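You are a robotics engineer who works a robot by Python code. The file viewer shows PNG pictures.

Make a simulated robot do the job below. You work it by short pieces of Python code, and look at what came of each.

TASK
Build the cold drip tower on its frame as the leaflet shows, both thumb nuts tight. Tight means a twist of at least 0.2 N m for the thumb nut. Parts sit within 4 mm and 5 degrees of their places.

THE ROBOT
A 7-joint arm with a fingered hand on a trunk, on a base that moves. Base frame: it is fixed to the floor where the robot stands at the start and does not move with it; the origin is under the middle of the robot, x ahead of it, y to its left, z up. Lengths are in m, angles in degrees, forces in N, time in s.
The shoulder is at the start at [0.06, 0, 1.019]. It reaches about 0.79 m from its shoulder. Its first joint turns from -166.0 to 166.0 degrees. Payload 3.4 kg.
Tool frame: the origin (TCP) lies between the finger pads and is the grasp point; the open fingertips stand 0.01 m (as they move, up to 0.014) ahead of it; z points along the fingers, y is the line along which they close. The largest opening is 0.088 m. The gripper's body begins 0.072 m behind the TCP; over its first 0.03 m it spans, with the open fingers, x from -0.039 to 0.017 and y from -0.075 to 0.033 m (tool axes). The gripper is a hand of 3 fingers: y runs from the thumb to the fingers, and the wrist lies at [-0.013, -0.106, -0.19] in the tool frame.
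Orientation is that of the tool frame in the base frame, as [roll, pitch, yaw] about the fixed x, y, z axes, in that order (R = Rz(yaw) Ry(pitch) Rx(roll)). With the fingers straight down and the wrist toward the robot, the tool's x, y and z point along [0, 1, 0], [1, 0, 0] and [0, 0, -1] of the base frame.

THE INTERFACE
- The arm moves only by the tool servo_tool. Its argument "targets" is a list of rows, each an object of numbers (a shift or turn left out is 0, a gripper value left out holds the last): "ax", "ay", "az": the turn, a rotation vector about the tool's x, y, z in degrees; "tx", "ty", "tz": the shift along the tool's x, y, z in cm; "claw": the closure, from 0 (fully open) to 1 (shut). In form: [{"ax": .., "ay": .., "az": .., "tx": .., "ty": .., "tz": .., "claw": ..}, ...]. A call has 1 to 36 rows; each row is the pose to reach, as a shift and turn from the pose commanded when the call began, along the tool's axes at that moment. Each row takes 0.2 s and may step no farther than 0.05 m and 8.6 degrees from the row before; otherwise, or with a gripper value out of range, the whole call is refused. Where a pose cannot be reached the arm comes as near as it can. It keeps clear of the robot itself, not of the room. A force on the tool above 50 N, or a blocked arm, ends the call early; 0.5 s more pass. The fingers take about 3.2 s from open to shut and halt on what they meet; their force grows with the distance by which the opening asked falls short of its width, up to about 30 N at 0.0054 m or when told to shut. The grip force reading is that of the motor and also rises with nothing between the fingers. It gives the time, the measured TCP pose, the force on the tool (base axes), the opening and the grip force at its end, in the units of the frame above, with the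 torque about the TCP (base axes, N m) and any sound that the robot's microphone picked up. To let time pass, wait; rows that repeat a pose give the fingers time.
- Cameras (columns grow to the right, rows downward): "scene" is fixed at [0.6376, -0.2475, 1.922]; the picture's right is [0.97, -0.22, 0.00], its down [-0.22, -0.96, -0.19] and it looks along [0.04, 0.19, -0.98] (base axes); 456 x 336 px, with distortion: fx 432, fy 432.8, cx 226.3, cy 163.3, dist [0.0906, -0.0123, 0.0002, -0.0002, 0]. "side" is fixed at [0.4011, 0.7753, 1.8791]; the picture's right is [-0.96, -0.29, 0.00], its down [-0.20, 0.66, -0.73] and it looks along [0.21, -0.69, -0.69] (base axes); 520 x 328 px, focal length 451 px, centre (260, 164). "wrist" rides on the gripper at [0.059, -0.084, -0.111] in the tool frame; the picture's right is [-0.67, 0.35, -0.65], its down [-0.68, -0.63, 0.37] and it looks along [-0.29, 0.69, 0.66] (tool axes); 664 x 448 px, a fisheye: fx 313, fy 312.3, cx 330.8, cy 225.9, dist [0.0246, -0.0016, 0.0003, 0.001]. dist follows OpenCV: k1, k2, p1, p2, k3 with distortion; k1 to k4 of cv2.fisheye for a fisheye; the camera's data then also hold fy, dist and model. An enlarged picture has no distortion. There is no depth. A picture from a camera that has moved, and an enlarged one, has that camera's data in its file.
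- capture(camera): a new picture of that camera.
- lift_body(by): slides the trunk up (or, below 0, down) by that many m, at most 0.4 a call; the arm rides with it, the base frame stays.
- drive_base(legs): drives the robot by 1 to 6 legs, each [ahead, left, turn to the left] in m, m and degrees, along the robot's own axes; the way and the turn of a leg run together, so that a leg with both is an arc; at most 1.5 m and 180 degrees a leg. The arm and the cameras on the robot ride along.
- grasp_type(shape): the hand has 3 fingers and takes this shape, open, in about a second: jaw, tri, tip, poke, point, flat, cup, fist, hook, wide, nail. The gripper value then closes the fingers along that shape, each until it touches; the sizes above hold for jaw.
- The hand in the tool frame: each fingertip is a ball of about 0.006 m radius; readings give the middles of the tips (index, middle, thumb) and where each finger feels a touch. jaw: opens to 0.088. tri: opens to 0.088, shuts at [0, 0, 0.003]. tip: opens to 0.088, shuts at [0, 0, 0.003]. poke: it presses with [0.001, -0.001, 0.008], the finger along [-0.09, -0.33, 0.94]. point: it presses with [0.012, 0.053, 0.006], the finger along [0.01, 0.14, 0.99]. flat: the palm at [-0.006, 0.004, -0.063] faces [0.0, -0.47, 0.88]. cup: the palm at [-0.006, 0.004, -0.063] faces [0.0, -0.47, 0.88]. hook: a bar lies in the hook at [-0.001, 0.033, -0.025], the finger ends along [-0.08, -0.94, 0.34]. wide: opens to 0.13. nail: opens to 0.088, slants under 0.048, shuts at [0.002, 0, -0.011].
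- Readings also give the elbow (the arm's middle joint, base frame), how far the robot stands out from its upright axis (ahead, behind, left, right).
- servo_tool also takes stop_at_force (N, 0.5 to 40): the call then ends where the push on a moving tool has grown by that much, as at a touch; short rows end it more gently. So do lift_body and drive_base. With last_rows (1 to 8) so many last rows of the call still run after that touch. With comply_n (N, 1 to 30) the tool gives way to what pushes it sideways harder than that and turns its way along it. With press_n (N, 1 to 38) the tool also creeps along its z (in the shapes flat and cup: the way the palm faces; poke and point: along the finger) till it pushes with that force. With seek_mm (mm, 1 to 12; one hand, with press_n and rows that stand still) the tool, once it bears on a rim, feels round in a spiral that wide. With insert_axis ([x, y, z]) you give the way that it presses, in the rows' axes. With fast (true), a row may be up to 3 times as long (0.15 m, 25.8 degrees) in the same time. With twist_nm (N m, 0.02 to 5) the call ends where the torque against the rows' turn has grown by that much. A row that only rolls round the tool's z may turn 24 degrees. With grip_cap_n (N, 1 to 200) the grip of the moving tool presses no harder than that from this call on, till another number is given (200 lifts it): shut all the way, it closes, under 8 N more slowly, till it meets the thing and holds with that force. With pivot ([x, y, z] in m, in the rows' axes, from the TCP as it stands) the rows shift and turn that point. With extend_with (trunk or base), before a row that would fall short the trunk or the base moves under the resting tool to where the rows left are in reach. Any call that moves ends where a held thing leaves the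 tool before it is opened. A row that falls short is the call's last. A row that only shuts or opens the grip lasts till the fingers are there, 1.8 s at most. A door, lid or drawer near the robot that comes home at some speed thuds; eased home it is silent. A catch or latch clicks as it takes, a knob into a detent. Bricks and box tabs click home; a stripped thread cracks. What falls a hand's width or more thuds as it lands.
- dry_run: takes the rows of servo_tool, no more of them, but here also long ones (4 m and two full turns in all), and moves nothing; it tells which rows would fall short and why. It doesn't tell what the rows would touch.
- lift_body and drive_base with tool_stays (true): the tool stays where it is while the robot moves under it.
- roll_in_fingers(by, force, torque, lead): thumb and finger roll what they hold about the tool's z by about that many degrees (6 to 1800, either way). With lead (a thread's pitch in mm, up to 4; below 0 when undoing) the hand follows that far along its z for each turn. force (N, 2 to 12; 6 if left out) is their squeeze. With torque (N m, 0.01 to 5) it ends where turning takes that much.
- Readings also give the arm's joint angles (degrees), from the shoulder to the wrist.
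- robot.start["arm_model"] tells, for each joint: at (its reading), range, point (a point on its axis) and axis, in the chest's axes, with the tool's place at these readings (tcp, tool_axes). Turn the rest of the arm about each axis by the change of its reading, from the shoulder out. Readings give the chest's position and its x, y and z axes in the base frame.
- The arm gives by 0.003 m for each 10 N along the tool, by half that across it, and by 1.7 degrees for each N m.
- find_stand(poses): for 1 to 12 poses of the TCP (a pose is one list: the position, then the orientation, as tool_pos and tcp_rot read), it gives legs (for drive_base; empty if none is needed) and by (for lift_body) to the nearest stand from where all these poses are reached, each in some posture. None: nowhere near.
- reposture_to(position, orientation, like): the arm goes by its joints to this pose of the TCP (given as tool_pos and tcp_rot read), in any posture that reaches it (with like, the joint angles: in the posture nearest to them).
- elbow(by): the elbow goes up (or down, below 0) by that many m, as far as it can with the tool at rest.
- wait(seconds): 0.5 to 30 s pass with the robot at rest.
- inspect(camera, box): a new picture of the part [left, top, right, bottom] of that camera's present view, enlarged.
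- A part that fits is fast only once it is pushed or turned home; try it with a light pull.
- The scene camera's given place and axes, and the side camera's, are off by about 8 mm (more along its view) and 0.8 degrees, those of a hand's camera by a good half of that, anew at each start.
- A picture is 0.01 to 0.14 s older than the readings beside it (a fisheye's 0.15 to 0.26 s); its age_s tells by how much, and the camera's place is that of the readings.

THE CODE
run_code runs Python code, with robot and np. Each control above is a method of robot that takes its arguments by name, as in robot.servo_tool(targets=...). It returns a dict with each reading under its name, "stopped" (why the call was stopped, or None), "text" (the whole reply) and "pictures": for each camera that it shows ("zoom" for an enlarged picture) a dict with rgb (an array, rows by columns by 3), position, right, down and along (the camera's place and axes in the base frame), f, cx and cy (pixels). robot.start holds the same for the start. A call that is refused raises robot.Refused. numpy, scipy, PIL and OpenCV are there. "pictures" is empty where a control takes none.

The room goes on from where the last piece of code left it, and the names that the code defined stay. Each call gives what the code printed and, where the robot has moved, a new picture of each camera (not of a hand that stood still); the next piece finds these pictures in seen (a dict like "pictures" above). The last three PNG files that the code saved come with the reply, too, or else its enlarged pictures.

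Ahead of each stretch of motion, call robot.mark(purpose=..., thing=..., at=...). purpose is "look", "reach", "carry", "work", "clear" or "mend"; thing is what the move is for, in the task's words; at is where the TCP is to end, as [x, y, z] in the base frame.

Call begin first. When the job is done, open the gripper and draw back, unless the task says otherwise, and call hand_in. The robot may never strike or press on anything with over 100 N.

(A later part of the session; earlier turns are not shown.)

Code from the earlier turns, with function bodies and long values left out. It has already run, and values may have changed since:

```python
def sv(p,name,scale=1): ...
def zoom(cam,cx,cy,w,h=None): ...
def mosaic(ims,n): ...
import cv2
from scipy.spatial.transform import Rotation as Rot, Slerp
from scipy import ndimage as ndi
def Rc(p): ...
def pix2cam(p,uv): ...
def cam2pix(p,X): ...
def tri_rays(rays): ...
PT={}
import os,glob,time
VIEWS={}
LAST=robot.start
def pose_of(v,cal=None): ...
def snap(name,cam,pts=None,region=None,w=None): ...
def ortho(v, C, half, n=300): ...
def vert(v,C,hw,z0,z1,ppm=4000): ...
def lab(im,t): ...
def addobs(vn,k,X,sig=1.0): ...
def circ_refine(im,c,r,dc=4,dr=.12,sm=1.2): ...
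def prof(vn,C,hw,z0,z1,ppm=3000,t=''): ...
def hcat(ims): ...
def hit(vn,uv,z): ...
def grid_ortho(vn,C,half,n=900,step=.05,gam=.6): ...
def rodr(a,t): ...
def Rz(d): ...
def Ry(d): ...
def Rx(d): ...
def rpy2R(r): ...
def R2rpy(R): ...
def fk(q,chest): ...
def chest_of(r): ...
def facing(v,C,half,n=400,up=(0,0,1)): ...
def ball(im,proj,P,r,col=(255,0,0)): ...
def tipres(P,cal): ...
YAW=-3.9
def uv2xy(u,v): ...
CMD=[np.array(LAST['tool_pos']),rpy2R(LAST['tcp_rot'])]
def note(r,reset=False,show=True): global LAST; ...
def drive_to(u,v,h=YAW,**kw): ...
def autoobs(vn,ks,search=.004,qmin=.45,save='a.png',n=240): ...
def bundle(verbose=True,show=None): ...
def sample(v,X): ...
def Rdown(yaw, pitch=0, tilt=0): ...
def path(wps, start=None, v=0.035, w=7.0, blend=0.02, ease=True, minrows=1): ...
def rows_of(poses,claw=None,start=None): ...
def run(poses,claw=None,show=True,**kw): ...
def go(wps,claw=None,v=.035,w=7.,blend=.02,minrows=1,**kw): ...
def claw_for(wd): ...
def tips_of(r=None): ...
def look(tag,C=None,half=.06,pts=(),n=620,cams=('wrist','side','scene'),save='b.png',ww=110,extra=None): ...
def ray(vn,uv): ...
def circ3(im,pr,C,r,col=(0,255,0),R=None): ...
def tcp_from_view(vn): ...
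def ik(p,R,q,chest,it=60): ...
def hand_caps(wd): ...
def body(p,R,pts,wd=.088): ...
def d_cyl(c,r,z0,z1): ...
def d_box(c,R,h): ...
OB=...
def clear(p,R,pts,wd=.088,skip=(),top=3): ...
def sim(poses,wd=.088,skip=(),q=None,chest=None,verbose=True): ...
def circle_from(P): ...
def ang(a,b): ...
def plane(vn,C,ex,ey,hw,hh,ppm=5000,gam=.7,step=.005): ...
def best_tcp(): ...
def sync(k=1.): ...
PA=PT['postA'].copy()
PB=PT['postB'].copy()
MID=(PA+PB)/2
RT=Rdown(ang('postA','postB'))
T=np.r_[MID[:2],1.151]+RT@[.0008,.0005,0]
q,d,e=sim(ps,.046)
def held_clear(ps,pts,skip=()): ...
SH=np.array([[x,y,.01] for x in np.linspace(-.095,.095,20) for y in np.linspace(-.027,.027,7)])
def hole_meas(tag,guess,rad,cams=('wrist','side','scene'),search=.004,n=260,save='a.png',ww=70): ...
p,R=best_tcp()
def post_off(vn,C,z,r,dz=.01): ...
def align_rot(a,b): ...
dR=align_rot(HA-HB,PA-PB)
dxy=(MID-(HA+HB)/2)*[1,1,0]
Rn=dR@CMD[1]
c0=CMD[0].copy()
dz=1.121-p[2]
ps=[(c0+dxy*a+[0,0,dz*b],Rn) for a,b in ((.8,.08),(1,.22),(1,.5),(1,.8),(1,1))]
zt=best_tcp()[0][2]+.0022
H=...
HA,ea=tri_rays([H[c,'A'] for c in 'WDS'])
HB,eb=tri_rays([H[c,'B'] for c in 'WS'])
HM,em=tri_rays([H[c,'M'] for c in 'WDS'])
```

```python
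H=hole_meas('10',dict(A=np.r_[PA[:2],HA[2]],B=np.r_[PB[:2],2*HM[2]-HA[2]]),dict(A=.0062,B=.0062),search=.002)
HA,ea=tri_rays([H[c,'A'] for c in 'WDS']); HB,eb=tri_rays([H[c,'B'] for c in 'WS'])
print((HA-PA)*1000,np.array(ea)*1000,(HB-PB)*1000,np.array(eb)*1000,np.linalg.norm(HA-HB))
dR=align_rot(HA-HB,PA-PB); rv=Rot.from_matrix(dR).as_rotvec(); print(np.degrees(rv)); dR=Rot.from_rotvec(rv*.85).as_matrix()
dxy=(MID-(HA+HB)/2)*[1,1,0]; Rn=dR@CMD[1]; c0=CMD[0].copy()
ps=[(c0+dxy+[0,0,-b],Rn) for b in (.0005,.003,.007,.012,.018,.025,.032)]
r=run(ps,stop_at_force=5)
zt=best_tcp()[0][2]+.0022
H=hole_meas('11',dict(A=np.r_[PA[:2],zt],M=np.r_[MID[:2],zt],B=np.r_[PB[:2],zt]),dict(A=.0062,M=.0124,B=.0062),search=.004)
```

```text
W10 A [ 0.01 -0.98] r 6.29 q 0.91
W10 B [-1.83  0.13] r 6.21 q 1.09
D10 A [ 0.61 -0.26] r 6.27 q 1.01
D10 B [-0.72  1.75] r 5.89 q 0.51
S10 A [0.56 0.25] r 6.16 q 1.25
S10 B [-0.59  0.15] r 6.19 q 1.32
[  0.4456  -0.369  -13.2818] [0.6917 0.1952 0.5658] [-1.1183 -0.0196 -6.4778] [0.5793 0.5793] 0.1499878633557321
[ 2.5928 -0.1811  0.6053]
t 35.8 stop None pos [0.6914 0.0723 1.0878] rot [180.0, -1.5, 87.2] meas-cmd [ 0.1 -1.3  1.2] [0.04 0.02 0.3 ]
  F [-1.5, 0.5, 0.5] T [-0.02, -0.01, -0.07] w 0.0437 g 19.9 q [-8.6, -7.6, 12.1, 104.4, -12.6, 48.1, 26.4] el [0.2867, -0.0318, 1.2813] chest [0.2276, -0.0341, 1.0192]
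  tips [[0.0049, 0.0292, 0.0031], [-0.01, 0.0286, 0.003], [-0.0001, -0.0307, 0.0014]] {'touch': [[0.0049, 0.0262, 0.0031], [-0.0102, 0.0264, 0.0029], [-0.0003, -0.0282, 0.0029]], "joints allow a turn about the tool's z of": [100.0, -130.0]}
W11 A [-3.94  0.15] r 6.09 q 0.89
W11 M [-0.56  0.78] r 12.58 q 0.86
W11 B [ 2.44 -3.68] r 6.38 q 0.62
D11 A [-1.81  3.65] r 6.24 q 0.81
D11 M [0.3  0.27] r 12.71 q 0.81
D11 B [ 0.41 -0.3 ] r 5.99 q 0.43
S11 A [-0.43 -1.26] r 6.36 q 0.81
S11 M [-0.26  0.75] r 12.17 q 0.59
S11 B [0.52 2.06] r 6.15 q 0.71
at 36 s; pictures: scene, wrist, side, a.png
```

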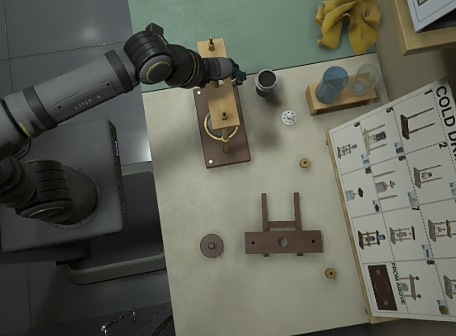

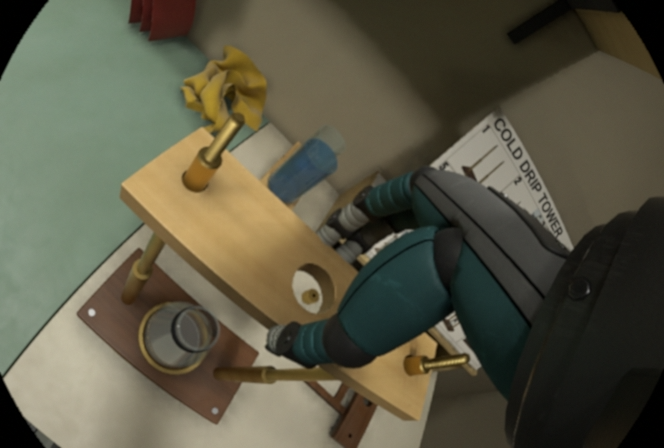

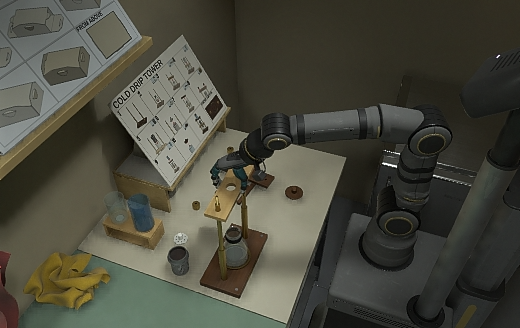

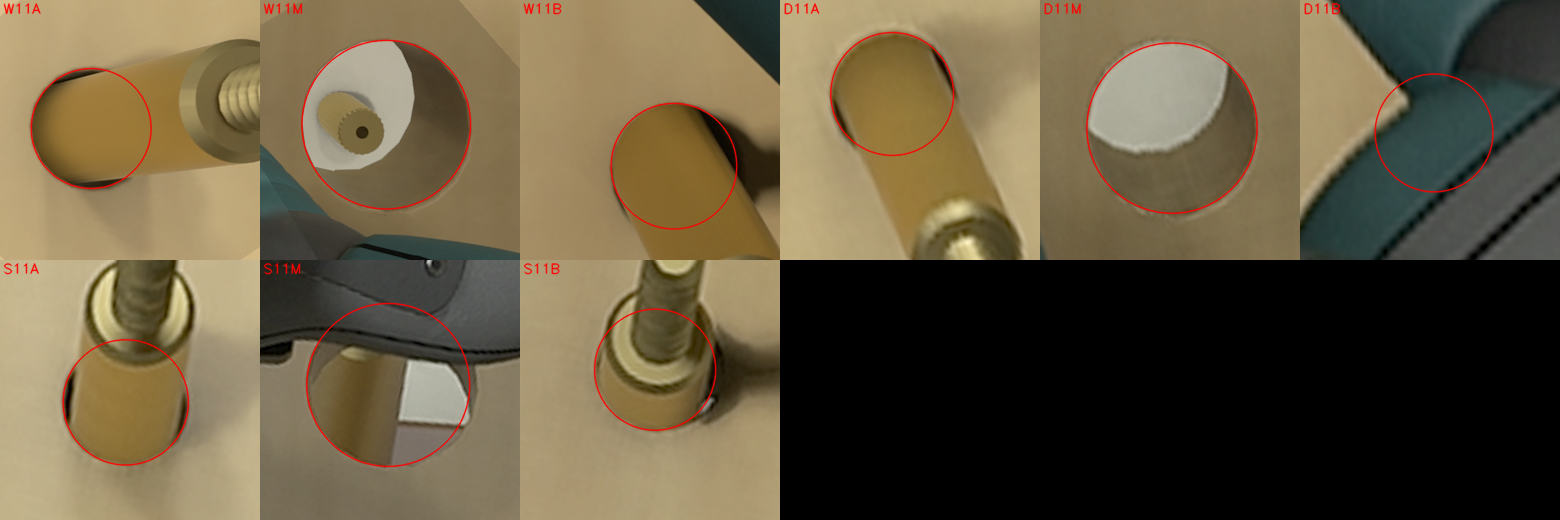

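```python
c0=CMD[0].copy(); R0_=CMD[1].copy(); zc=best_tcp()[0][2]; D=zc-.940
ps=[]
for b in list(np.linspace(.006,D-.012,13))+[D-.008,D-.005,D-.0025,D]:
    k=min(1,b/.02)
    ps.append((c0+np.array([-.0005,-.0004,0])*min(1,2*k)+[0,0,-b],Rz(-.45*min(1,2*k))@rodr(RT[:,1],np.radians(2.0*k))@R0_))
r=run(ps,stop_at_force=6)
zt=best_tcp()[0][2]+.0022
H=hole_meas('12',dict(A=np.r_[PA[:2],zt],M=np.r_[MID[:2],zt],B=np.r_[PB[:2],zt]),dict(A=.0062,M=.0124,B=.0062),search=.004)
sv(plane('W12',np.r_[MID[:2],zt]-RT[:,1]*.027,-RT[:,0],[0,0,1],.11,.04,6000),'b.png'); print(zt)
```

```text
t 42.7 stop stopped in row 17: the force on the tool changed by as much as was asked; the commanded pose now lies on the row's line, as far along as the tool got pos [0.6906 0.0731 0.9463] rot [180.0, -3.4, 86.8] meas-cmd [0. 0. 0.] [0. 0. 0.]
  F [-0.2, -0.9, 2.7] T [-0.02, 0.0, -0.04] w 0.0436 g 20.1 q [-7.0, -0.1, 14.0, 123.9, -26.2, 22.2, 43.2] el [0.3205, -0.0294, 1.2783] chest [0.2275, -0.0343, 1.0192]
  tips [[0.0049, 0.0292, 0.0031], [-0.01, 0.0286, 0.003], [-0.0001, -0.0307, 0.0014]] {'touch': [[0.0048, 0.0259, 0.0035], [-0.01, 0.0264, 0.0029], [-0.0001, -0.0279, 0.0021]], "joints allow a turn about the tool's z of": [150.0, 0.0], 'stopped in row 17': "the force on the tool changed by as much as was asked; the commanded pose now lies on the row's line, as far along as the tool got"}
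W12 A [-0.39 -0.41] r 6.48 q 0.84
W12 M [-0.  -0.3] r 12.47 q 0.82
W12 B [ 0.63 -1.03] r 6.58 q 0.74
D12 A [-0.74  0.78] r 6.29 q 0.84
D12 M [-0.22  0.8 ] r 12.5 q 0.8
D12 B [ 3.6  -1.42] r 6.4 q 0.54
S12 A [-0.43  0.56] r 6.42 q 0.72
S12 M [-0.37  0.56] r 12.52 q 0.44
S12 B [-0.18  0.45] r 6.02 q 0.66
0.9485710481529039
at 43 s; pictures: scene, wrist, side, a.png, b.png
```

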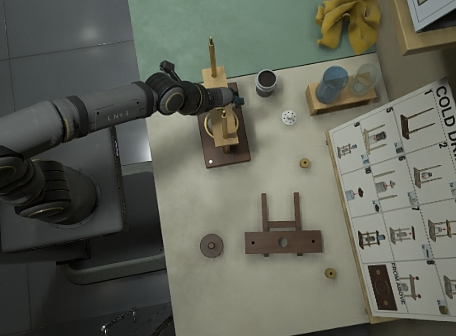

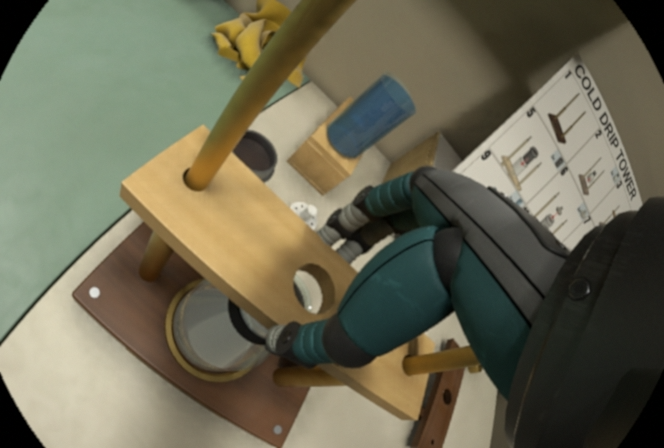

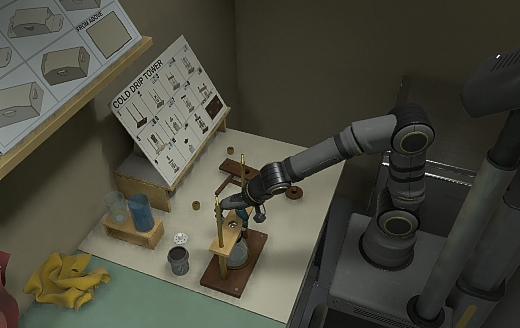

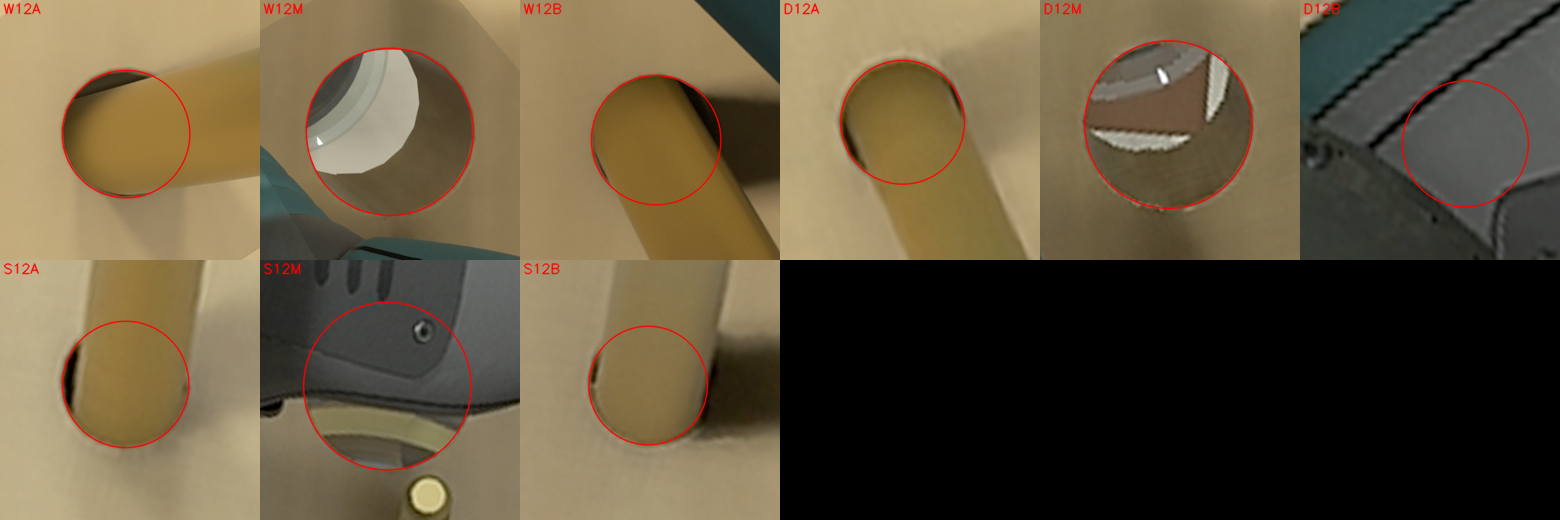

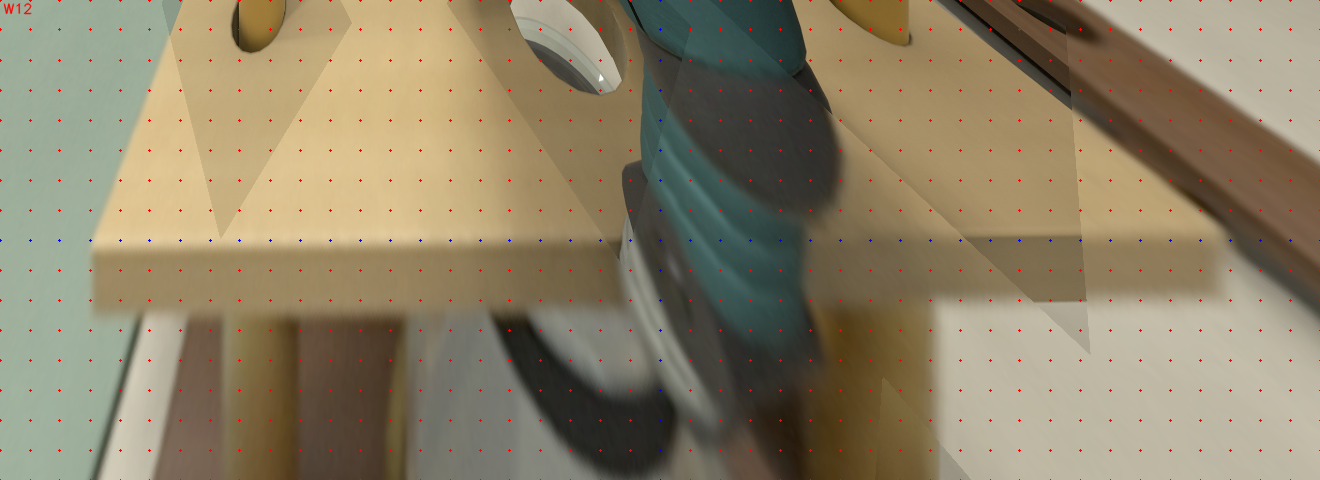

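```python
def overlay_hand(vn,p,R,wd,half=.075,n=620):
    C=p+R@[0,-.01,-.05]
    im,pr,bk=facing(VIEWS[vn],C,half,n,up=(0,0,1) if vn[0]!='S' else (0,1,0))
    for nm,a,b,r in hand_caps(wd):
        if nm in('j7','wrist'): continue
        for s in (0,.5,1): ball(im,pr,p+R@(np.array(a)*(1-s)+np.array(b)*s),r,dict(thumb=(255,0,0),index=(255,255,0),middle=(0,255,255)).get(nm,(255,0,255)))
    return lab(im,vn)
ims=[]
for vn,wv,wd in (('D1','W1',.088),('D2','W2',.0656),('D7','W7',.0655),('W1','W1',.088),('W8','W8',.0455),('S1','W1',.088)):
    p,R=tcp_from_view(wv); ims.append(overlay_hand(vn,p,R,wd))
sv(mosaic(ims,3),'a.png')
sv(hcat([prof(vn,C,.015,.91,.96,8000,k) for k,C in (('A',PA),('B',PB)) for vn in ('D0','W0')]+[prof(vn,C,.015,1.09,1.14,8000,k) for k,C in (('A',PA),('B',PB)) for vn in ('D0','W0')]),'b.png')
```

```text
Traceback (most recent call last):
  File "code29", line 11, in <module>
    p,R=tcp_from_view(wv); ims.append(overlay_hand(vn,p,R,wd))
                                      ~~~~~~~~~~~~^^^^^^^^^^^
  File "code29", line 7, in overlay_hand
    for s in (0,.5,1): ball(im,pr,p+R@(np.array(a)*(1-s)+np.array(b)*s),r,dict(thumb=(255,0,0),index=(255,255,0),middle=(0,255,255)).get(nm,(255,0,255)))
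                       ~~~~^^^^^^^^^^^^^^^^^^^^^^^^^^^^^^^^^^^^^^^^^^^^^^^^^^^^^^^^^^^^^^^^^^^^^^^^^^^^^^^^^^^^^^^^^^^^^^^^^^^^^^^^^^^^^^^^^^^^^^^^^^^^^^
  File "code10", line 30, in ball
    c,k=proj(P); cv2.circle(im,(int((c[0]-.5)*16),int((c[1]-.5)*16)),int(r*k*16),col,1,cv2.LINE_AA,4)
                 ~~~~~~~~~~^^^^^^^^^^^^^^^^^^^^^^^^^^^^^^^^^^^^^^^^^^^^^^^^^^^^^^^^^^^^^^^^^^^^^^^^^^
cv2.error: OpenCV(4.12.0) /io/opencv/modules/imgproc/src/drawing.cpp:1912: error: (-215:Assertion failed) radius >= 0 && thickness <= MAX_THICKNESS && 0 <= shift && shift <= XY_SHIFT in function 'circle'
at 43 s; pictures: none, as the robot has not moved
```

```python
def ball(im,proj,P,r,col=(255,0,0)):
    c,k=proj(P)
    if k>0 and np.abs(c).max()<1e4: cv2.circle(im,(int((c[0]-.5)*16),int((c[1]-.5)*16)),int(r*k*16),col,1,cv2.LINE_AA,4)
ims=[]
for vn,wv,wd in (('D1','W1',.088),('D2','W2',.0656),('D7','W7',.0655),('W1','W1',.088),('W8','W8',.0455),('S1','W1',.088)):
    p,R=tcp_from_view(wv); ims.append(overlay_hand(vn,p,R,wd))
sv(mosaic(ims,3),'a.png')
sv(hcat([prof(vn,C,.015,.91,.96,8000,k) for k,C in (('A',PA),('B',PB)) for vn in ('D0','W0')]+[prof(vn,C,.015,1.09,1.14,8000,k) for k,C in (('A',PA),('B',PB)) for vn in ('D0','W0')]),'b.png')
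```

```text
at 43 s; pictures: a.png, b.png
```

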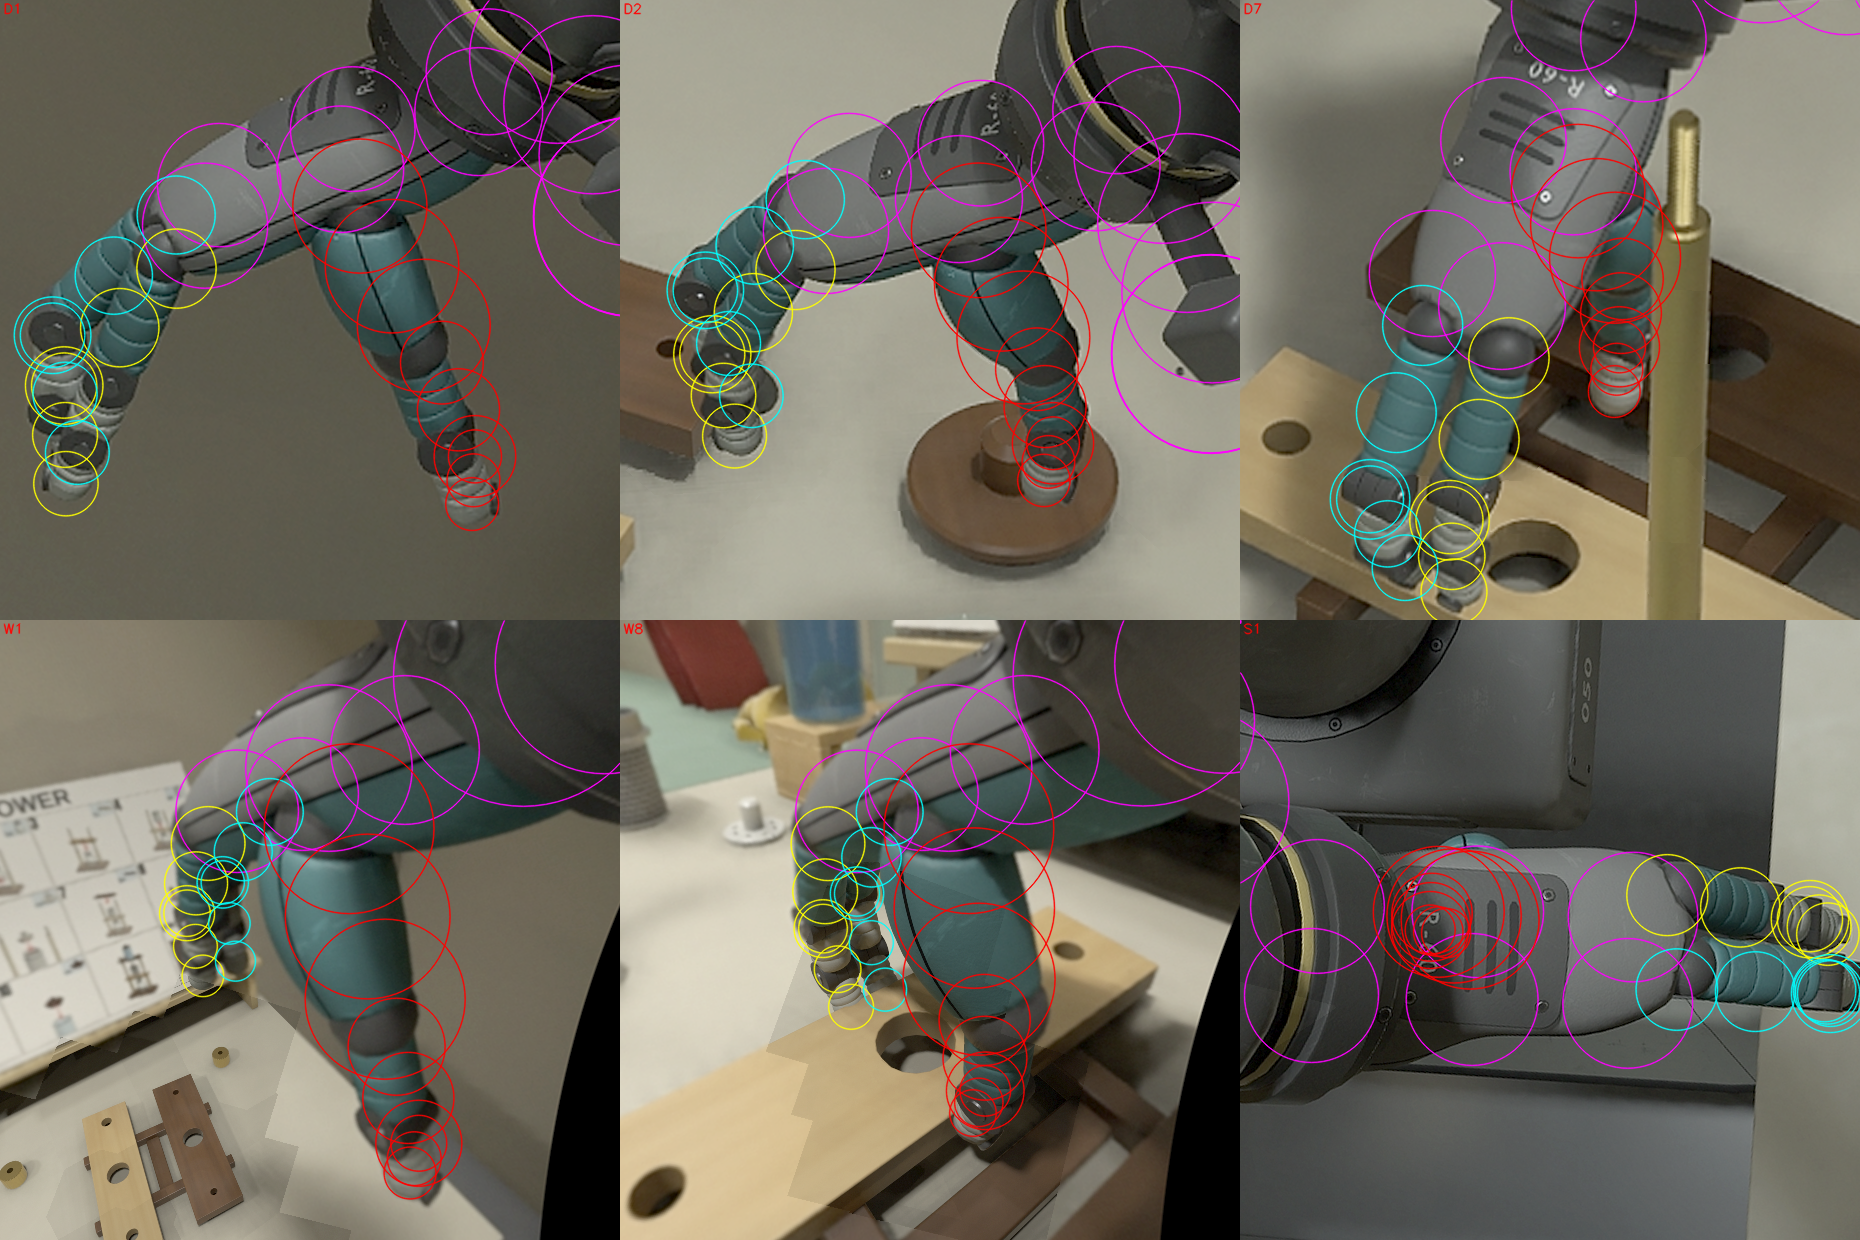

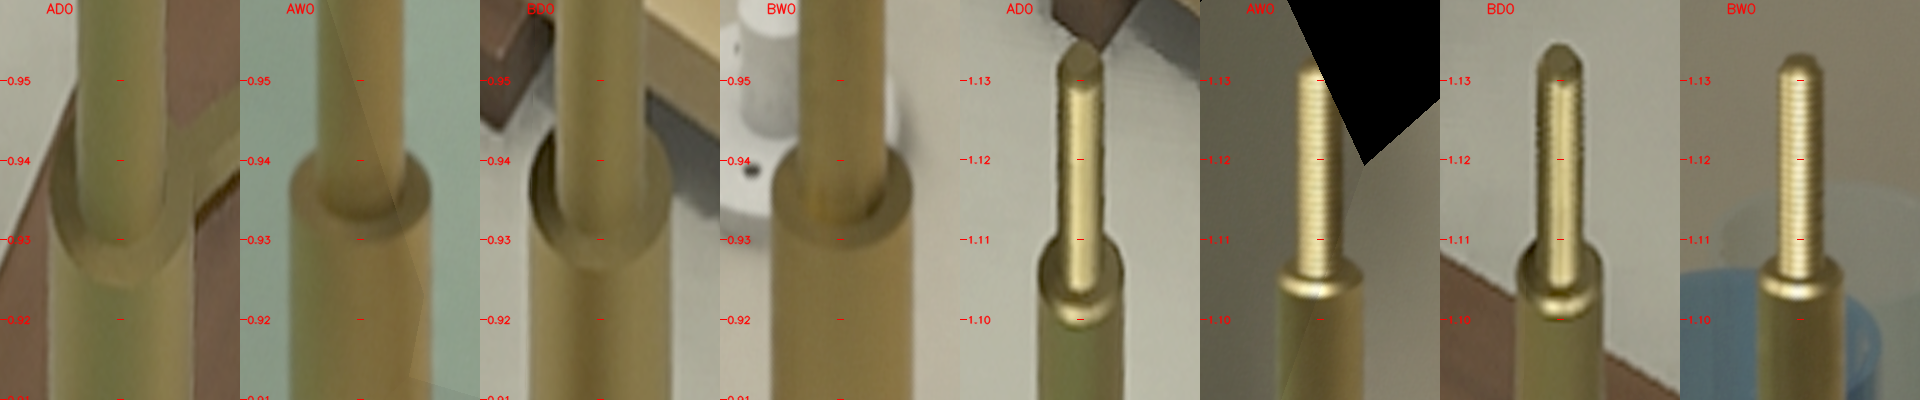

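```python
LF={}
for k,o in dict(BL=dict(S0=(328,131),D0=(170,187),W0=(298,97)),TL=dict(W0=(388,30),D0=(108,104)),TR=dict(W0=(477,150),D0=(183,35)),BR=dict(S0=(372,319),D0=(228,108)),WS=dict(S0=(405,49),D0=(152,39),W9=(637,102))).items():
    LF[k],e=tri_rays([ray(vn,uv) for vn,uv in o.items()]); print(k,LF[k],np.round(e,4))
ex=LF['TL']-LF['BL'];ey=LF['TR']-LF['TL'];lx,ly=np.linalg.norm(ex),np.linalg.norm(ey);ex/=lx;ey-=ex*(ex@ey);ey/=np.linalg.norm(ey);ez=np.cross(ex,ey)
OB['leaflet']=d_box((LF['BL']+LF['TR'])/2,np.array([ex,ey,ez]).T,np.array([lx/2+.015,ly/2+.004,.008]))
OB['wall']=lambda X: 1.136-X@Rz(YAW)[:,0]
OB['wshelf']=d_box(LF['WS']+Rz(YAW)@[.15,.4,.1],Rz(YAW),np.array([.15,.4,.125]))
OB['lshelf']=d_box(np.r_[MID[:2],.942],Rz(YAW),np.array([.027,.095,.006]))
def hand_caps(wd):
    t=wd/2+.0065
    return [('palm',[-.018,-.05,-.106],[-.013,.015,-.071],.014),('palm',[0,-.05,-.106],[.003,.015,-.071],.014),
     ('index',[.008,.024,-.064],[.006,.036+.2*t,-.028],.0085),('index',[.006,.036+.2*t,-.028],[.005,t,.003],.007),
     ('middle',[-.011,.028,-.062],[-.010,.034+.42*t,-.030],.0085),('middle',[-.010,.034+.42*t,-.030],[-.0095,t,.003],.007),
     ('thumb',[.007,-.017,-.068],[.006,-.016-.2*t,-.053],.013),('thumb',[.004,-.023-.22*t,-.037],[.001,-.015-.6*t,-.012],.0085),('thumb',[.001,-.015-.6*t,-.012],[0,-t,.002],.0062),
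     ('j7',[-.013,-.1,-.182],[-.013,-.064,-.134],.035),('wrist',[-.013,-.106,-.19],[-.013,-.106,-.19],.047),
     ('cam',[.063,-.092,-.119],[.063,-.092,-.119],.022),('cam',[.055,-.09,-.13],[.02,-.07,-.135],.02)]
def chest_at(u,v,z,h=YAW): return (np.r_[uv2xy(u,v),z],Rz(h))
GLS=PT['glass'].copy();TNK=PT['tank'].copy();BSK=PT['basket'].copy()
res=[]
for yaw in range(-30,215,5):
  for tilt in range(-70,75,5):
    for pitch in (0,8):
        R=Rdown(yaw,pitch,tilt); tp=np.array([[.005,.032,.003],[-.0095,.032,.003],[0,-.033,.003]])@R.T
        p=GLS-R@[-.001,0,.003]; p[2]=GLS[2]-.005-tp[:,2].max()
        w=p+R@[-.013,-.106,-.19]; wu=Rz(YAW).T@w
        if wu[0]>.9: continue
        d=min(clear(p,R,None,.068,skip=['glass'])[0],clear(p,R,None,.05,skip=['glass'])[0])
        res.append((d[0],d[1],d[2],yaw,tilt,pitch,np.round(wu,3)))
for lim in (.9,.885,.875,.865):
    print(lim)
    for x in sorted([x for x in res if x[-1][0]<=lim],key=lambda x:-x[0])[:6]: print('  ',x)
```

```text
BL [ 0.928  -0.0395  0.9031] [0.0013 0.0025 0.0017]
TL [ 1.0807 -0.0552  1.1642] [0.0006 0.0006]
TR [ 1.0443 -0.4645  1.1685] [0.0001 0.0001]
BR [ 0.8981 -0.4646  0.9038] [0.0017 0.0017]
WS [ 0.9143 -0.059   1.3793] [0.0007 0.0004 0.0009]
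0.9
   (0.0215, 'tank', 'thumb', 25, 30, 0, array([0.9  , 0.179, 1.08 ]))
   (0.0199, 'tank', 'thumb', 30, 30, 0, array([0.897, 0.167, 1.08 ]))
   (0.0183, 'tank', 'thumb', 40, 20, 8, array([0.899, 0.178, 1.076]))
   (0.0181, 'tank', 'thumb', 30, 25, 8, array([0.896, 0.193, 1.068]))
   (0.0177, 'tank', 'thumb', 20, 35, 0, array([0.891, 0.186, 1.069]))
   (0.0177, 'tank', 'thumb', 35, 30, 0, array([0.895, 0.154, 1.08 ]))
0.885
   (0.0159, 'tank', 'thumb', 30, 35, 0, array([0.885, 0.159, 1.069]))
   (0.0143, 'tank', 'thumb', 35, 35, 0, array([0.884, 0.145, 1.069]))
   (0.0133, 'tank', 'thumb', 30, 30, 8, array([0.885, 0.184, 1.059]))
   (0.0126, 'tank', 'thumb', 40, 35, 0, array([0.884, 0.131, 1.069]))
   (0.0122, 'tank', 'palm', 20, 40, 0, array([0.88 , 0.181, 1.058]))
   (0.0118, 'tank', 'palm', 20, 35, 8, array([0.883, 0.205, 1.049]))
0.875
   (0.0112, 'tank', 'thumb', 30, 40, 0, array([0.875, 0.152, 1.058]))
   (0.011, 'tank', 'thumb', 35, 40, 0, array([0.874, 0.137, 1.058]))
   (0.0095, 'tank', 'thumb', 40, 40, 0, array([0.875, 0.122, 1.058]))
   (0.0084, 'tank', 'thumb', 30, 35, 8, array([0.874, 0.176, 1.049]))
   (0.0072, 'tank', 'thumb', 35, 35, 8, array([0.872, 0.161, 1.049]))
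   (0.0069, 'tank', 'thumb', 25, 45, 0, array([0.866, 0.161, 1.045]))
0.865
   (0.0065, 'tank', 'thumb', 30, 45, 0, array([0.865, 0.145, 1.045]))
   (0.0065, 'tank', 'thumb', 35, 45, 0, array([0.865, 0.13 , 1.045]))
   (0.0036, 'tank', 'thumb', 30, 40, 8, array([0.865, 0.167, 1.037]))
   (0.0036, 'tank', 'thumb', 45, 50, 0, array([0.862, 0.091, 1.032]))
   (0.0028, 'tank', 'thumb', 40, 50, 0, array([0.859, 0.107, 1.032]))
   (0.0027, 'tank', 'thumb', 50, 40, 8, array([0.865, 0.104, 1.037]))
at 43 s; pictures: none, as the robot has not moved
```

```python
def glass_pose(yaw,tilt,pitch=0,C=GLS,depth=.005,t=.032):
    R=Rdown(yaw,pitch,tilt); tp=np.array([[.005,t,.003],[-.0095,t,.003],[0,-t-.001,.003]])@R.T
    p=C-R@[-.0015,-.0005,.003]; p[2]=C[2]-depth-tp[:,2].max(); return p,R
def swivel(q,chest):
    pts=fk(q,chest)[2]; a=pts[5]-pts[1]; L=np.linalg.norm(a); a/=L; e=pts[3]-pts[1]; e-=a*(a@e); up=np.array([0,0,1.])-a*a[2]; up/=np.linalg.norm(up)
    return round(np.degrees(np.arctan2(e@np.cross(up,a),e@up)),1),round(L,4)
ch=chest_of(LAST); print(Rz(YAW).T@ch[0],swivel(LAST['joint angles'],ch))
up=path([(np.r_[CMD[0][:2],1.0],None,.02),(np.r_[CMD[0][:2],1.16],Rdown(75,0,10))]); q1,_,_=sim(up,.066,skip=['lshelf'])
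for (u,v,zs,yaw,tilt) in ((.25,.09,1.10,36,40),(.25,.11,1.10,36,40),(.25,.11,1.10,39,40),(.25,.07,1.10,36,40),(.25,.09,1.10,33,40)):
    ch2=chest_at(u,v,zs); st=fk(q1,ch2)[:2]; Gp,Gr=glass_pose(yaw,tilt)
    print((u,v,zs,yaw,tilt),st[0])
    ps=path([(Gp+[-.10,0,.17],Gr),(Gp+[-.005,0,.06],Gr),(Gp,Gr,.015)],start=st,blend=.04)
    q2,_,_=sim(ps,.068,q=q1,chest=ch2,skip=['glass']); print(swivel(q2,ch2))
    ps=path([(Gp+[0,0,.04],Gr,.015),(Gp+[-.008,0,.145],Gr)],start=(Gp,Gr)); q3,_,_=sim(ps,.05,q=q2,chest=ch2,skip=['glass']); print(swivel(q3,ch2))
```

```text
[ 0.2293 -0.0187  1.0192] (np.float64(0.0), np.float64(0.332))
rows 9 ik err 0.0 q [ -6.8  -8.3  13.2  92.8 -11.2  59.3  37.8] elbow [ 0.2832 -0.031   1.2821] [(0.033, 'carafe', 'middle', 0), (0.036, 'postB', 'palm', 4), (0.0525, 'postA', 'thumb', 0), (0.0643, 'postAl', 'index', 0)]
(0.25, 0.09, 1.1, 36, 40) [0.7193 0.1778 1.2405]
rows 19 ik err 0.0 q [ -5.   76.7  -1.5  32.2 -28.3  22.3  90.8] elbow [0.5775 0.0722 1.1265] [(0.0112, 'tank', 'thumb', 18), (0.0238, 'postA', 'fore', 18), (0.0289, 'postB', 'fore', 17), (0.0441, 'leaflet', 'middle', 11)]
(np.float64(1.4), np.float64(0.5678))
rows 8 ik err 0.0 q [ -2.9  61.9   5.1  32.5 -25.4  36.2  80.9] elbow [0.5621 0.0672 1.1925] [(0.0142, 'tank', 'thumb', 0), (0.0241, 'postA', 'fore', 0), (0.0286, 'postB', 'fore', 1), (0.0511, 'leaflet', 'palm', 4)]
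(np.float64(-4.6), np.float64(0.5675))
(0.25, 0.11, 1.1, 36, 40) [0.7206 0.1977 1.2405]
rows 19 ik err 0.0 q [ -3.2  75.9  -2.4  33.7 -24.2  20.6  86.5] elbow [0.5785 0.0838 1.1301] [(0.0112, 'tank', 'thumb', 18), (0.0158, 'postA', 'fore', 18), (0.0368, 'postB', 'fore', 17), (0.044, 'leaflet', 'middle', 11)]
(np.float64(2.3), np.float64(0.5666))
rows 8 ik err 0.0 q [ -1.2  61.1   3.9  33.9 -21.7  34.8  77.6] elbow [0.562  0.0791 1.196 ] [(0.0142, 'tank', 'thumb', 0), (0.0161, 'postA', 'fore', 0), (0.0366, 'postB', 'fore', 0), (0.0511, 'leaflet', 'palm', 4)]
(np.float64(-3.5), np.float64(0.5663))
(0.25, 0.11, 1.1, 39, 40) [0.7206 0.1977 1.2405]
rows 19 ik err 0.0 q [ -2.1  76.   -1.5  33.5 -17.5  19.4  77.1] elbow [0.5784 0.0789 1.1297] [(0.0103, 'tank', 'thumb', 18), (0.0223, 'postA', 'fore', 18), (0.0303, 'postB', 'fore', 17), (0.0447, 'leaflet', 'middle', 11)]
(np.float64(1.4), np.float64(0.5667))
rows 8 ik err 0.0 q [ -0.5  61.2   3.3  33.8 -15.8  33.8  70.6] elbow [0.562  0.0757 1.1957] [(0.0134, 'tank', 'thumb', 0), (0.0225, 'postA', 'fore', 0), (0.0301, 'postB', 'fore', 0), (0.0495, 'leaflet', 'palm', 4)]
(np.float64(-3.0), np.float64(0.5665))
(0.25, 0.07, 1.1, 36, 40) [0.7179 0.1578 1.2405]
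rows 18 ik err 0.0 q [ -6.6  78.1  -0.2  29.6 -31.9  24.4  94.1] elbow [0.5765 0.0604 1.1202] [(0.0112, 'tank', 'thumb', 17), (0.0207, 'postB', 'fore', 17), (0.0321, 'postA', 'fore', 17), (0.0444, 'leaflet', 'middle', 10)]
(np.float64(0.2), np.float64(0.5697))
rows 8 ik err 0.0 q [ -4.8  63.4   6.4  30.  -28.5  38.   83.6] elbow [0.5629 0.0558 1.1864] [(0.0142, 'tank', 'thumb', 0), (0.0202, 'postB', 'fore', 1), (0.0323, 'postA', 'fore', 0), (0.0511, 'leaflet', 'palm', 4)]
(np.float64(-5.8), np.float64(0.5694))
(0.25, 0.09, 1.1, 33, 40) [0.7193 0.1778 1.2405]
rows 19 ik err 0.0 q [ -5.8  77.3  -1.5  31.2 -33.7  24.6  98. ] elbow [0.5777 0.0762 1.124 ] [(0.0114, 'tank', 'thumb', 18), (0.0182, 'postA', 'fore', 18), (0.0346, 'postB', 'fore', 17), (0.0435, 'leaflet', 'middle', 11)]
(np.float64(1.4), np.float64(0.5686))
rows 8 ik err 0.0 q [ -3.8  62.5   5.6  31.5 -30.1  38.1  86.7] elbow [0.563  0.071  1.1902] [(0.015, 'tank', 'thumb', 0), (0.0185, 'postA', 'fore', 0), (0.0341, 'postB', 'fore', 1), (0.0506, 'leaflet', 'middle', 7)]
(np.float64(-5.1), np.float64(0.5683))
at 43 s; pictures: none, as the robot has not moved
```

```python
robot.mark(purpose='clear',thing='light shelf',at=[float(CMD[0][0]),float(CMD[0][1]),1.165])
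up=path([(np.r_[CMD[0][:2],.985],None,.018),(np.r_[CMD[0][:2],1.085],Rdown(84,0,0))])
sim(up,.066,skip=['lshelf'])
r=run([tuple(CMD)]+up,claw_for(.068))
r=note(robot.lift_body(by=.08),reset=True)
Gp,Gr=glass_pose(37,40)
robot.mark(purpose='reach',thing='brewing glass',at=[float(x) for x in Gp])
r=drive_to(.25,.095); sync()
ch2=chest_of(LAST); print(Rz(YAW).T@ch2[0])
ps=path([(Gp+[-.10,0,.17],Gr),(Gp+[-.005,0,.06],Gr),(Gp,Gr,.015)],blend=.04); q2,_,_=sim(ps,.068,skip=['glass']); print(swivel(q2,ch2))
print(robot.dry_run(targets=rows_of(ps))['text'])
snap('S13','scene',region=(160,20,400,295)); snap('D13','side',region=(90,135,320,310))
sv(hcat([prof('D13',MID,.11,.78,1.0,3000),ortho(VIEWS['S13'],[.85,-.05,.85],.3,660)]),'a.png')
```

```text
rows 7 ik err 0.0 q [ -8.1  -7.1  14.6 104.5 -17.5  49.6  33. ] elbow [ 0.2884 -0.0298  1.2821] [(0.0318, 'carafe', 'middle', 0), (0.0383, 'postB', 'palm', 0), (0.0486, 'postA', 'thumb', 5), (0.064, 'postAl', 'index', 0)]
t 45.7 stop None pos [0.6888 0.0719 1.0846] rot [-179.9, -0.3, 83.7] meas-cmd [-1.8 -1.2 -0.4] [ 0.31  0.07 -0.3 ]
  F [-0.1, 0.3, 1.1] T [0.02, 0.02, -0.02] w 0.0677 g 0.0 q [-8.1, -7.3, 14.2, 104.7, -17.1, 49.7, 32.7] el [0.2868, -0.0319, 1.2815] chest [0.2277, -0.0341, 1.0192]
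  tips [[0.0052, 0.0397, 0.0025], [-0.0086, 0.0409, 0.0034], [0.0001, -0.0412, 0.0025]] {"joints allow a turn about the tool's z of": [90.0, -140.0]}
t 47.2 stop None pos [0.6888 0.0705 1.1631] rot [-179.9, -0.3, 83.7] meas-cmd [0. 0. 0.] [0. 0. 0.]
  F [0.5, -0.2, 0.5] T [-0.04, -0.02, 0.02] w 0.0677 g 0.1 q [-8.0, -7.3, 14.2, 104.9, -17.1, 49.5, 32.7] el [0.2876, -0.0306, 1.3628] chest [0.2274, -0.0341, 1.0985]
  tips [[0.0052, 0.0397, 0.0025], [-0.0086, 0.0409, 0.0034], [0.0001, -0.0412, 0.0025]] {}
t 48.7 stop None pos [0.7182 0.1799 1.1641] rot [-179.9, -0.3, 83.7] meas-cmd [0. 0. 0.] [0. 0. 0.]
  F [0.2, 0.6, 0.3] T [-0.01, 0.06, -0.02] w 0.0677 g 0.1 q [-8.0, -7.3, 14.2, 104.8, -17.1, 49.6, 32.7] el [0.3147, 0.0802, 1.361] chest [0.256, 0.0757, 1.0978]
  tips [[0.0052, 0.0397, 0.0025], [-0.0086, 0.0409, 0.0034], [0.0001, -0.0412, 0.0025]] {}
[0.2503 0.0929 1.0978]
rows 19 ik err 0.0 q [ -4.2  76.   -1.9  33.1 -24.9  21.3  87.1] elbow [0.5777 0.0731 1.1276] [(0.0109, 'tank', 'thumb', 18), (0.024, 'postA', 'fore', 18), (0.0287, 'postB', 'fore', 17), (0.0442, 'leaflet', 'middle', 11)]
(np.float64(1.9), np.float64(0.567))
every row is in reach
fingertips at the last pose, as now bent (base frame): [[1.079, 0.037, 0.921], [1.071, 0.031, 0.912], [1.027, 0.099, 0.919]]
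at 49 s; pictures: scene, wrist, side, a.png
```

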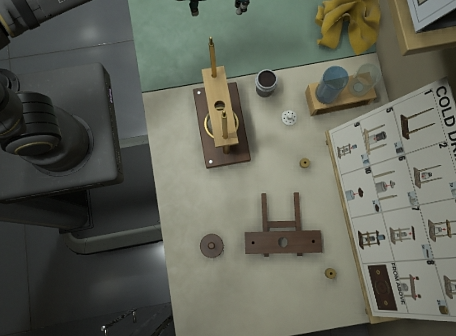

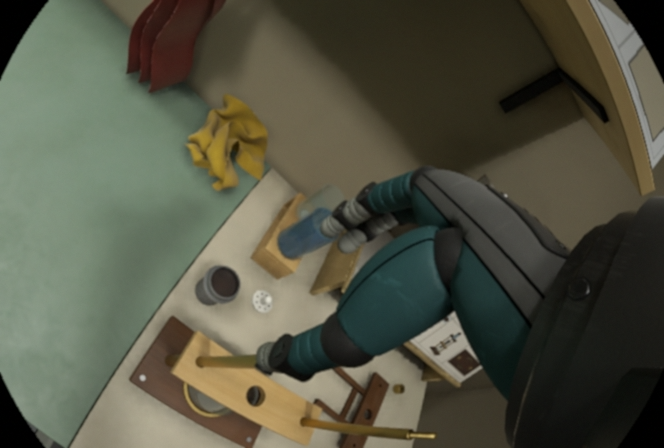

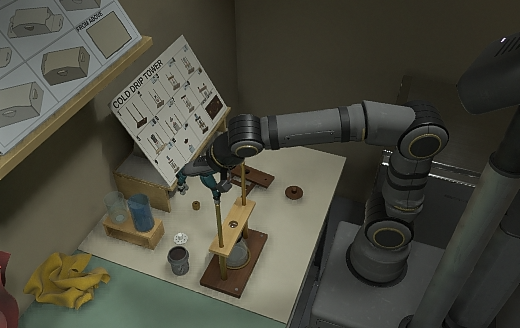

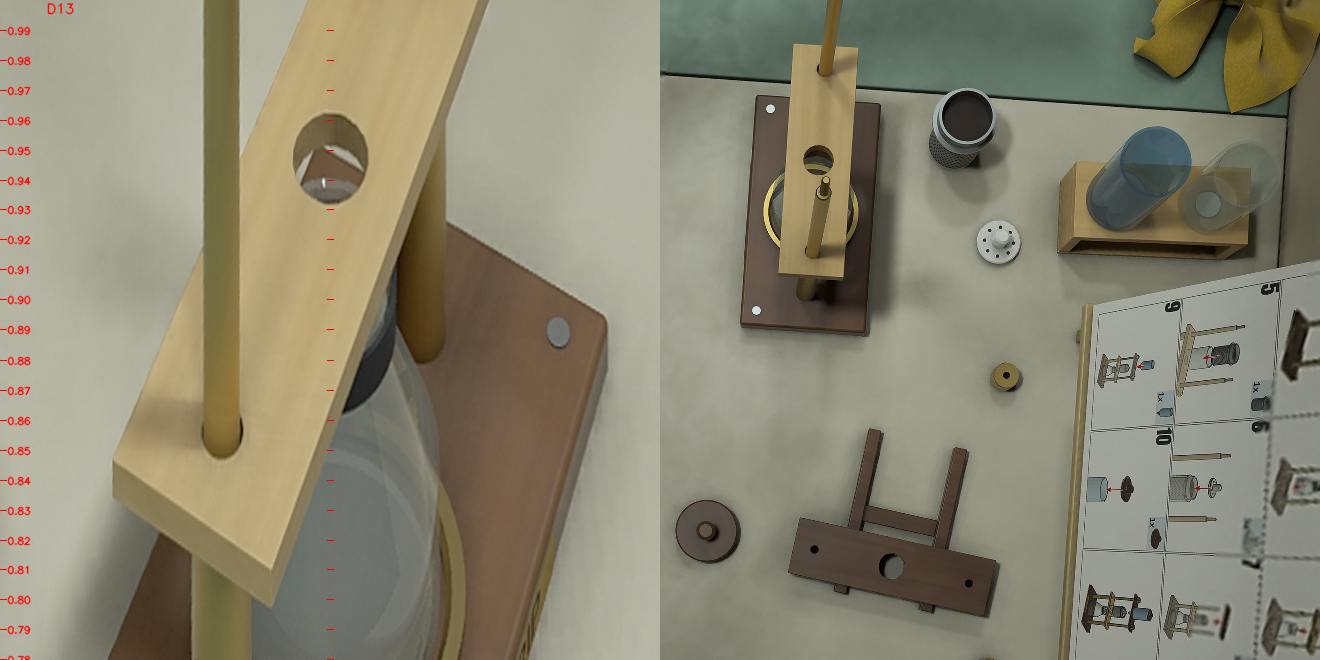

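```python
def now_clear(wd=None,skip=(),top=4):
    p,R,pts,_,_=fk(LAST['joint angles'],chest_of(LAST)); return clear(np.array(LAST['tool_pos']),rpy2R(LAST['tcp_rot']),pts,wd or LAST['width'],skip,top)
ps=path([(Gp+[-.10,0,.17],Gr),(Gp+[-.035,0,.11],Gr)],blend=.04); q2,d,e=sim(ps,.068)
assert d>.02
r=run(ps); print(now_clear()); sync()
ps=path([(Gp+[-.004,0,.065],Gr,.02),(Gp+[0,0,.04],Gr,.012)]); q2,d,e=sim(ps,.068,skip=['glass'])
if d>.015:
    r=run(ps); print(now_clear())
look('14',C=GLS+[-.02,0,.02],half=.07,pts=[GLS,TNK],ww=170,extra=lambda im,pr:(circ3(im,pr,GLS,.0285),circ3(im,pr,TNK,.0295)))
im,pr,bk=facing(snap('S14b','scene',pts=[PA,PB,MID]),MID,.13,600,up=(0,1,0)); im2,_,_=facing(snap('D14b','side',pts=[PA,PB,MID]),MID,.13,600); sv(hcat([im,im2]),'c.png')
```

```text
rows 13 ik err 0.0 q [ -4.4  51.5  -1.6  56.9 -24.6  21.9  86. ] elbow [0.5418 0.0738 1.2335] [(0.0252, 'postA', 'thumb', 1), (0.0447, 'leaflet', 'middle', 11), (0.0704, 'postB', 'fore', 12), (0.0768, 'tank', 'thumb', 12)]
t 52.0 stop None pos [1.0147 0.0647 1.0314] rot [-179.9, -40.0, 36.8] meas-cmd [-1.5 -1.4  0.8] [ 0.06  0.05 -0.14]
  F [0.1, -0.2, -0.1] T [0.01, 0.02, 0.02] w 0.0677 g 0.1 q [-5.1, 51.4, -3.1, 56.9, -22.2, 21.9, 84.7] el [0.5389, 0.0734, 1.2357] chest [0.256, 0.0738, 1.0983]
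  tips [[0.0052, 0.0397, 0.0025], [-0.0086, 0.0409, 0.0034], [0.0001, -0.0412, 0.0025]] {"joints allow a turn about the tool's z of": [20.0, -50.0]}
[(0.0443, 'leaflet', 'middle'), (0.0665, 'postA', 'fore'), (0.0701, 'postB', 'fore'), (0.0775, 'tank', 'thumb')]
rows 7 ik err 0.0 q [ -4.5  71.1  -2.1  34.8 -21.8  24.3  83.8] elbow [0.5742 0.0722 1.1502] [(0.0289, 'postA', 'fore', 6), (0.0292, 'tank', 'thumb', 6), (0.0319, 'postB', 'fore', 6), (0.0456, 'leaflet', 'middle', 0)]
t 54.6 stop None pos [1.0524 0.066  0.9598] rot [-179.8, -40.1, 36.7] meas-cmd [ 1.2 -0.1 -0.8] [ 0.18  0.01 -0.17]
  F [-0.9, -0.4, -0.3] T [0.01, -0.02, -0.02] w 0.0677 g 0.0 q [-4.3, 72.3, -2.2, 32.9, -20.9, 25.0, 83.0] el [0.5777, 0.0723, 1.1463] chest [0.2561, 0.0737, 1.0983]
  tips [[0.0052, 0.0397, 0.0025], [-0.0086, 0.0409, 0.0034], [0.0001, -0.0412, 0.0025]] {"joints allow a turn about the tool's z of": [0.0, -40.0]}
[(0.0213, 'glass', 'middle'), (0.0286, 'postA', 'fore'), (0.0295, 'postB', 'fore'), (0.0297, 'tank', 'thumb')]
at 55 s; pictures: scene, wrist, side, b.png, c.png
```

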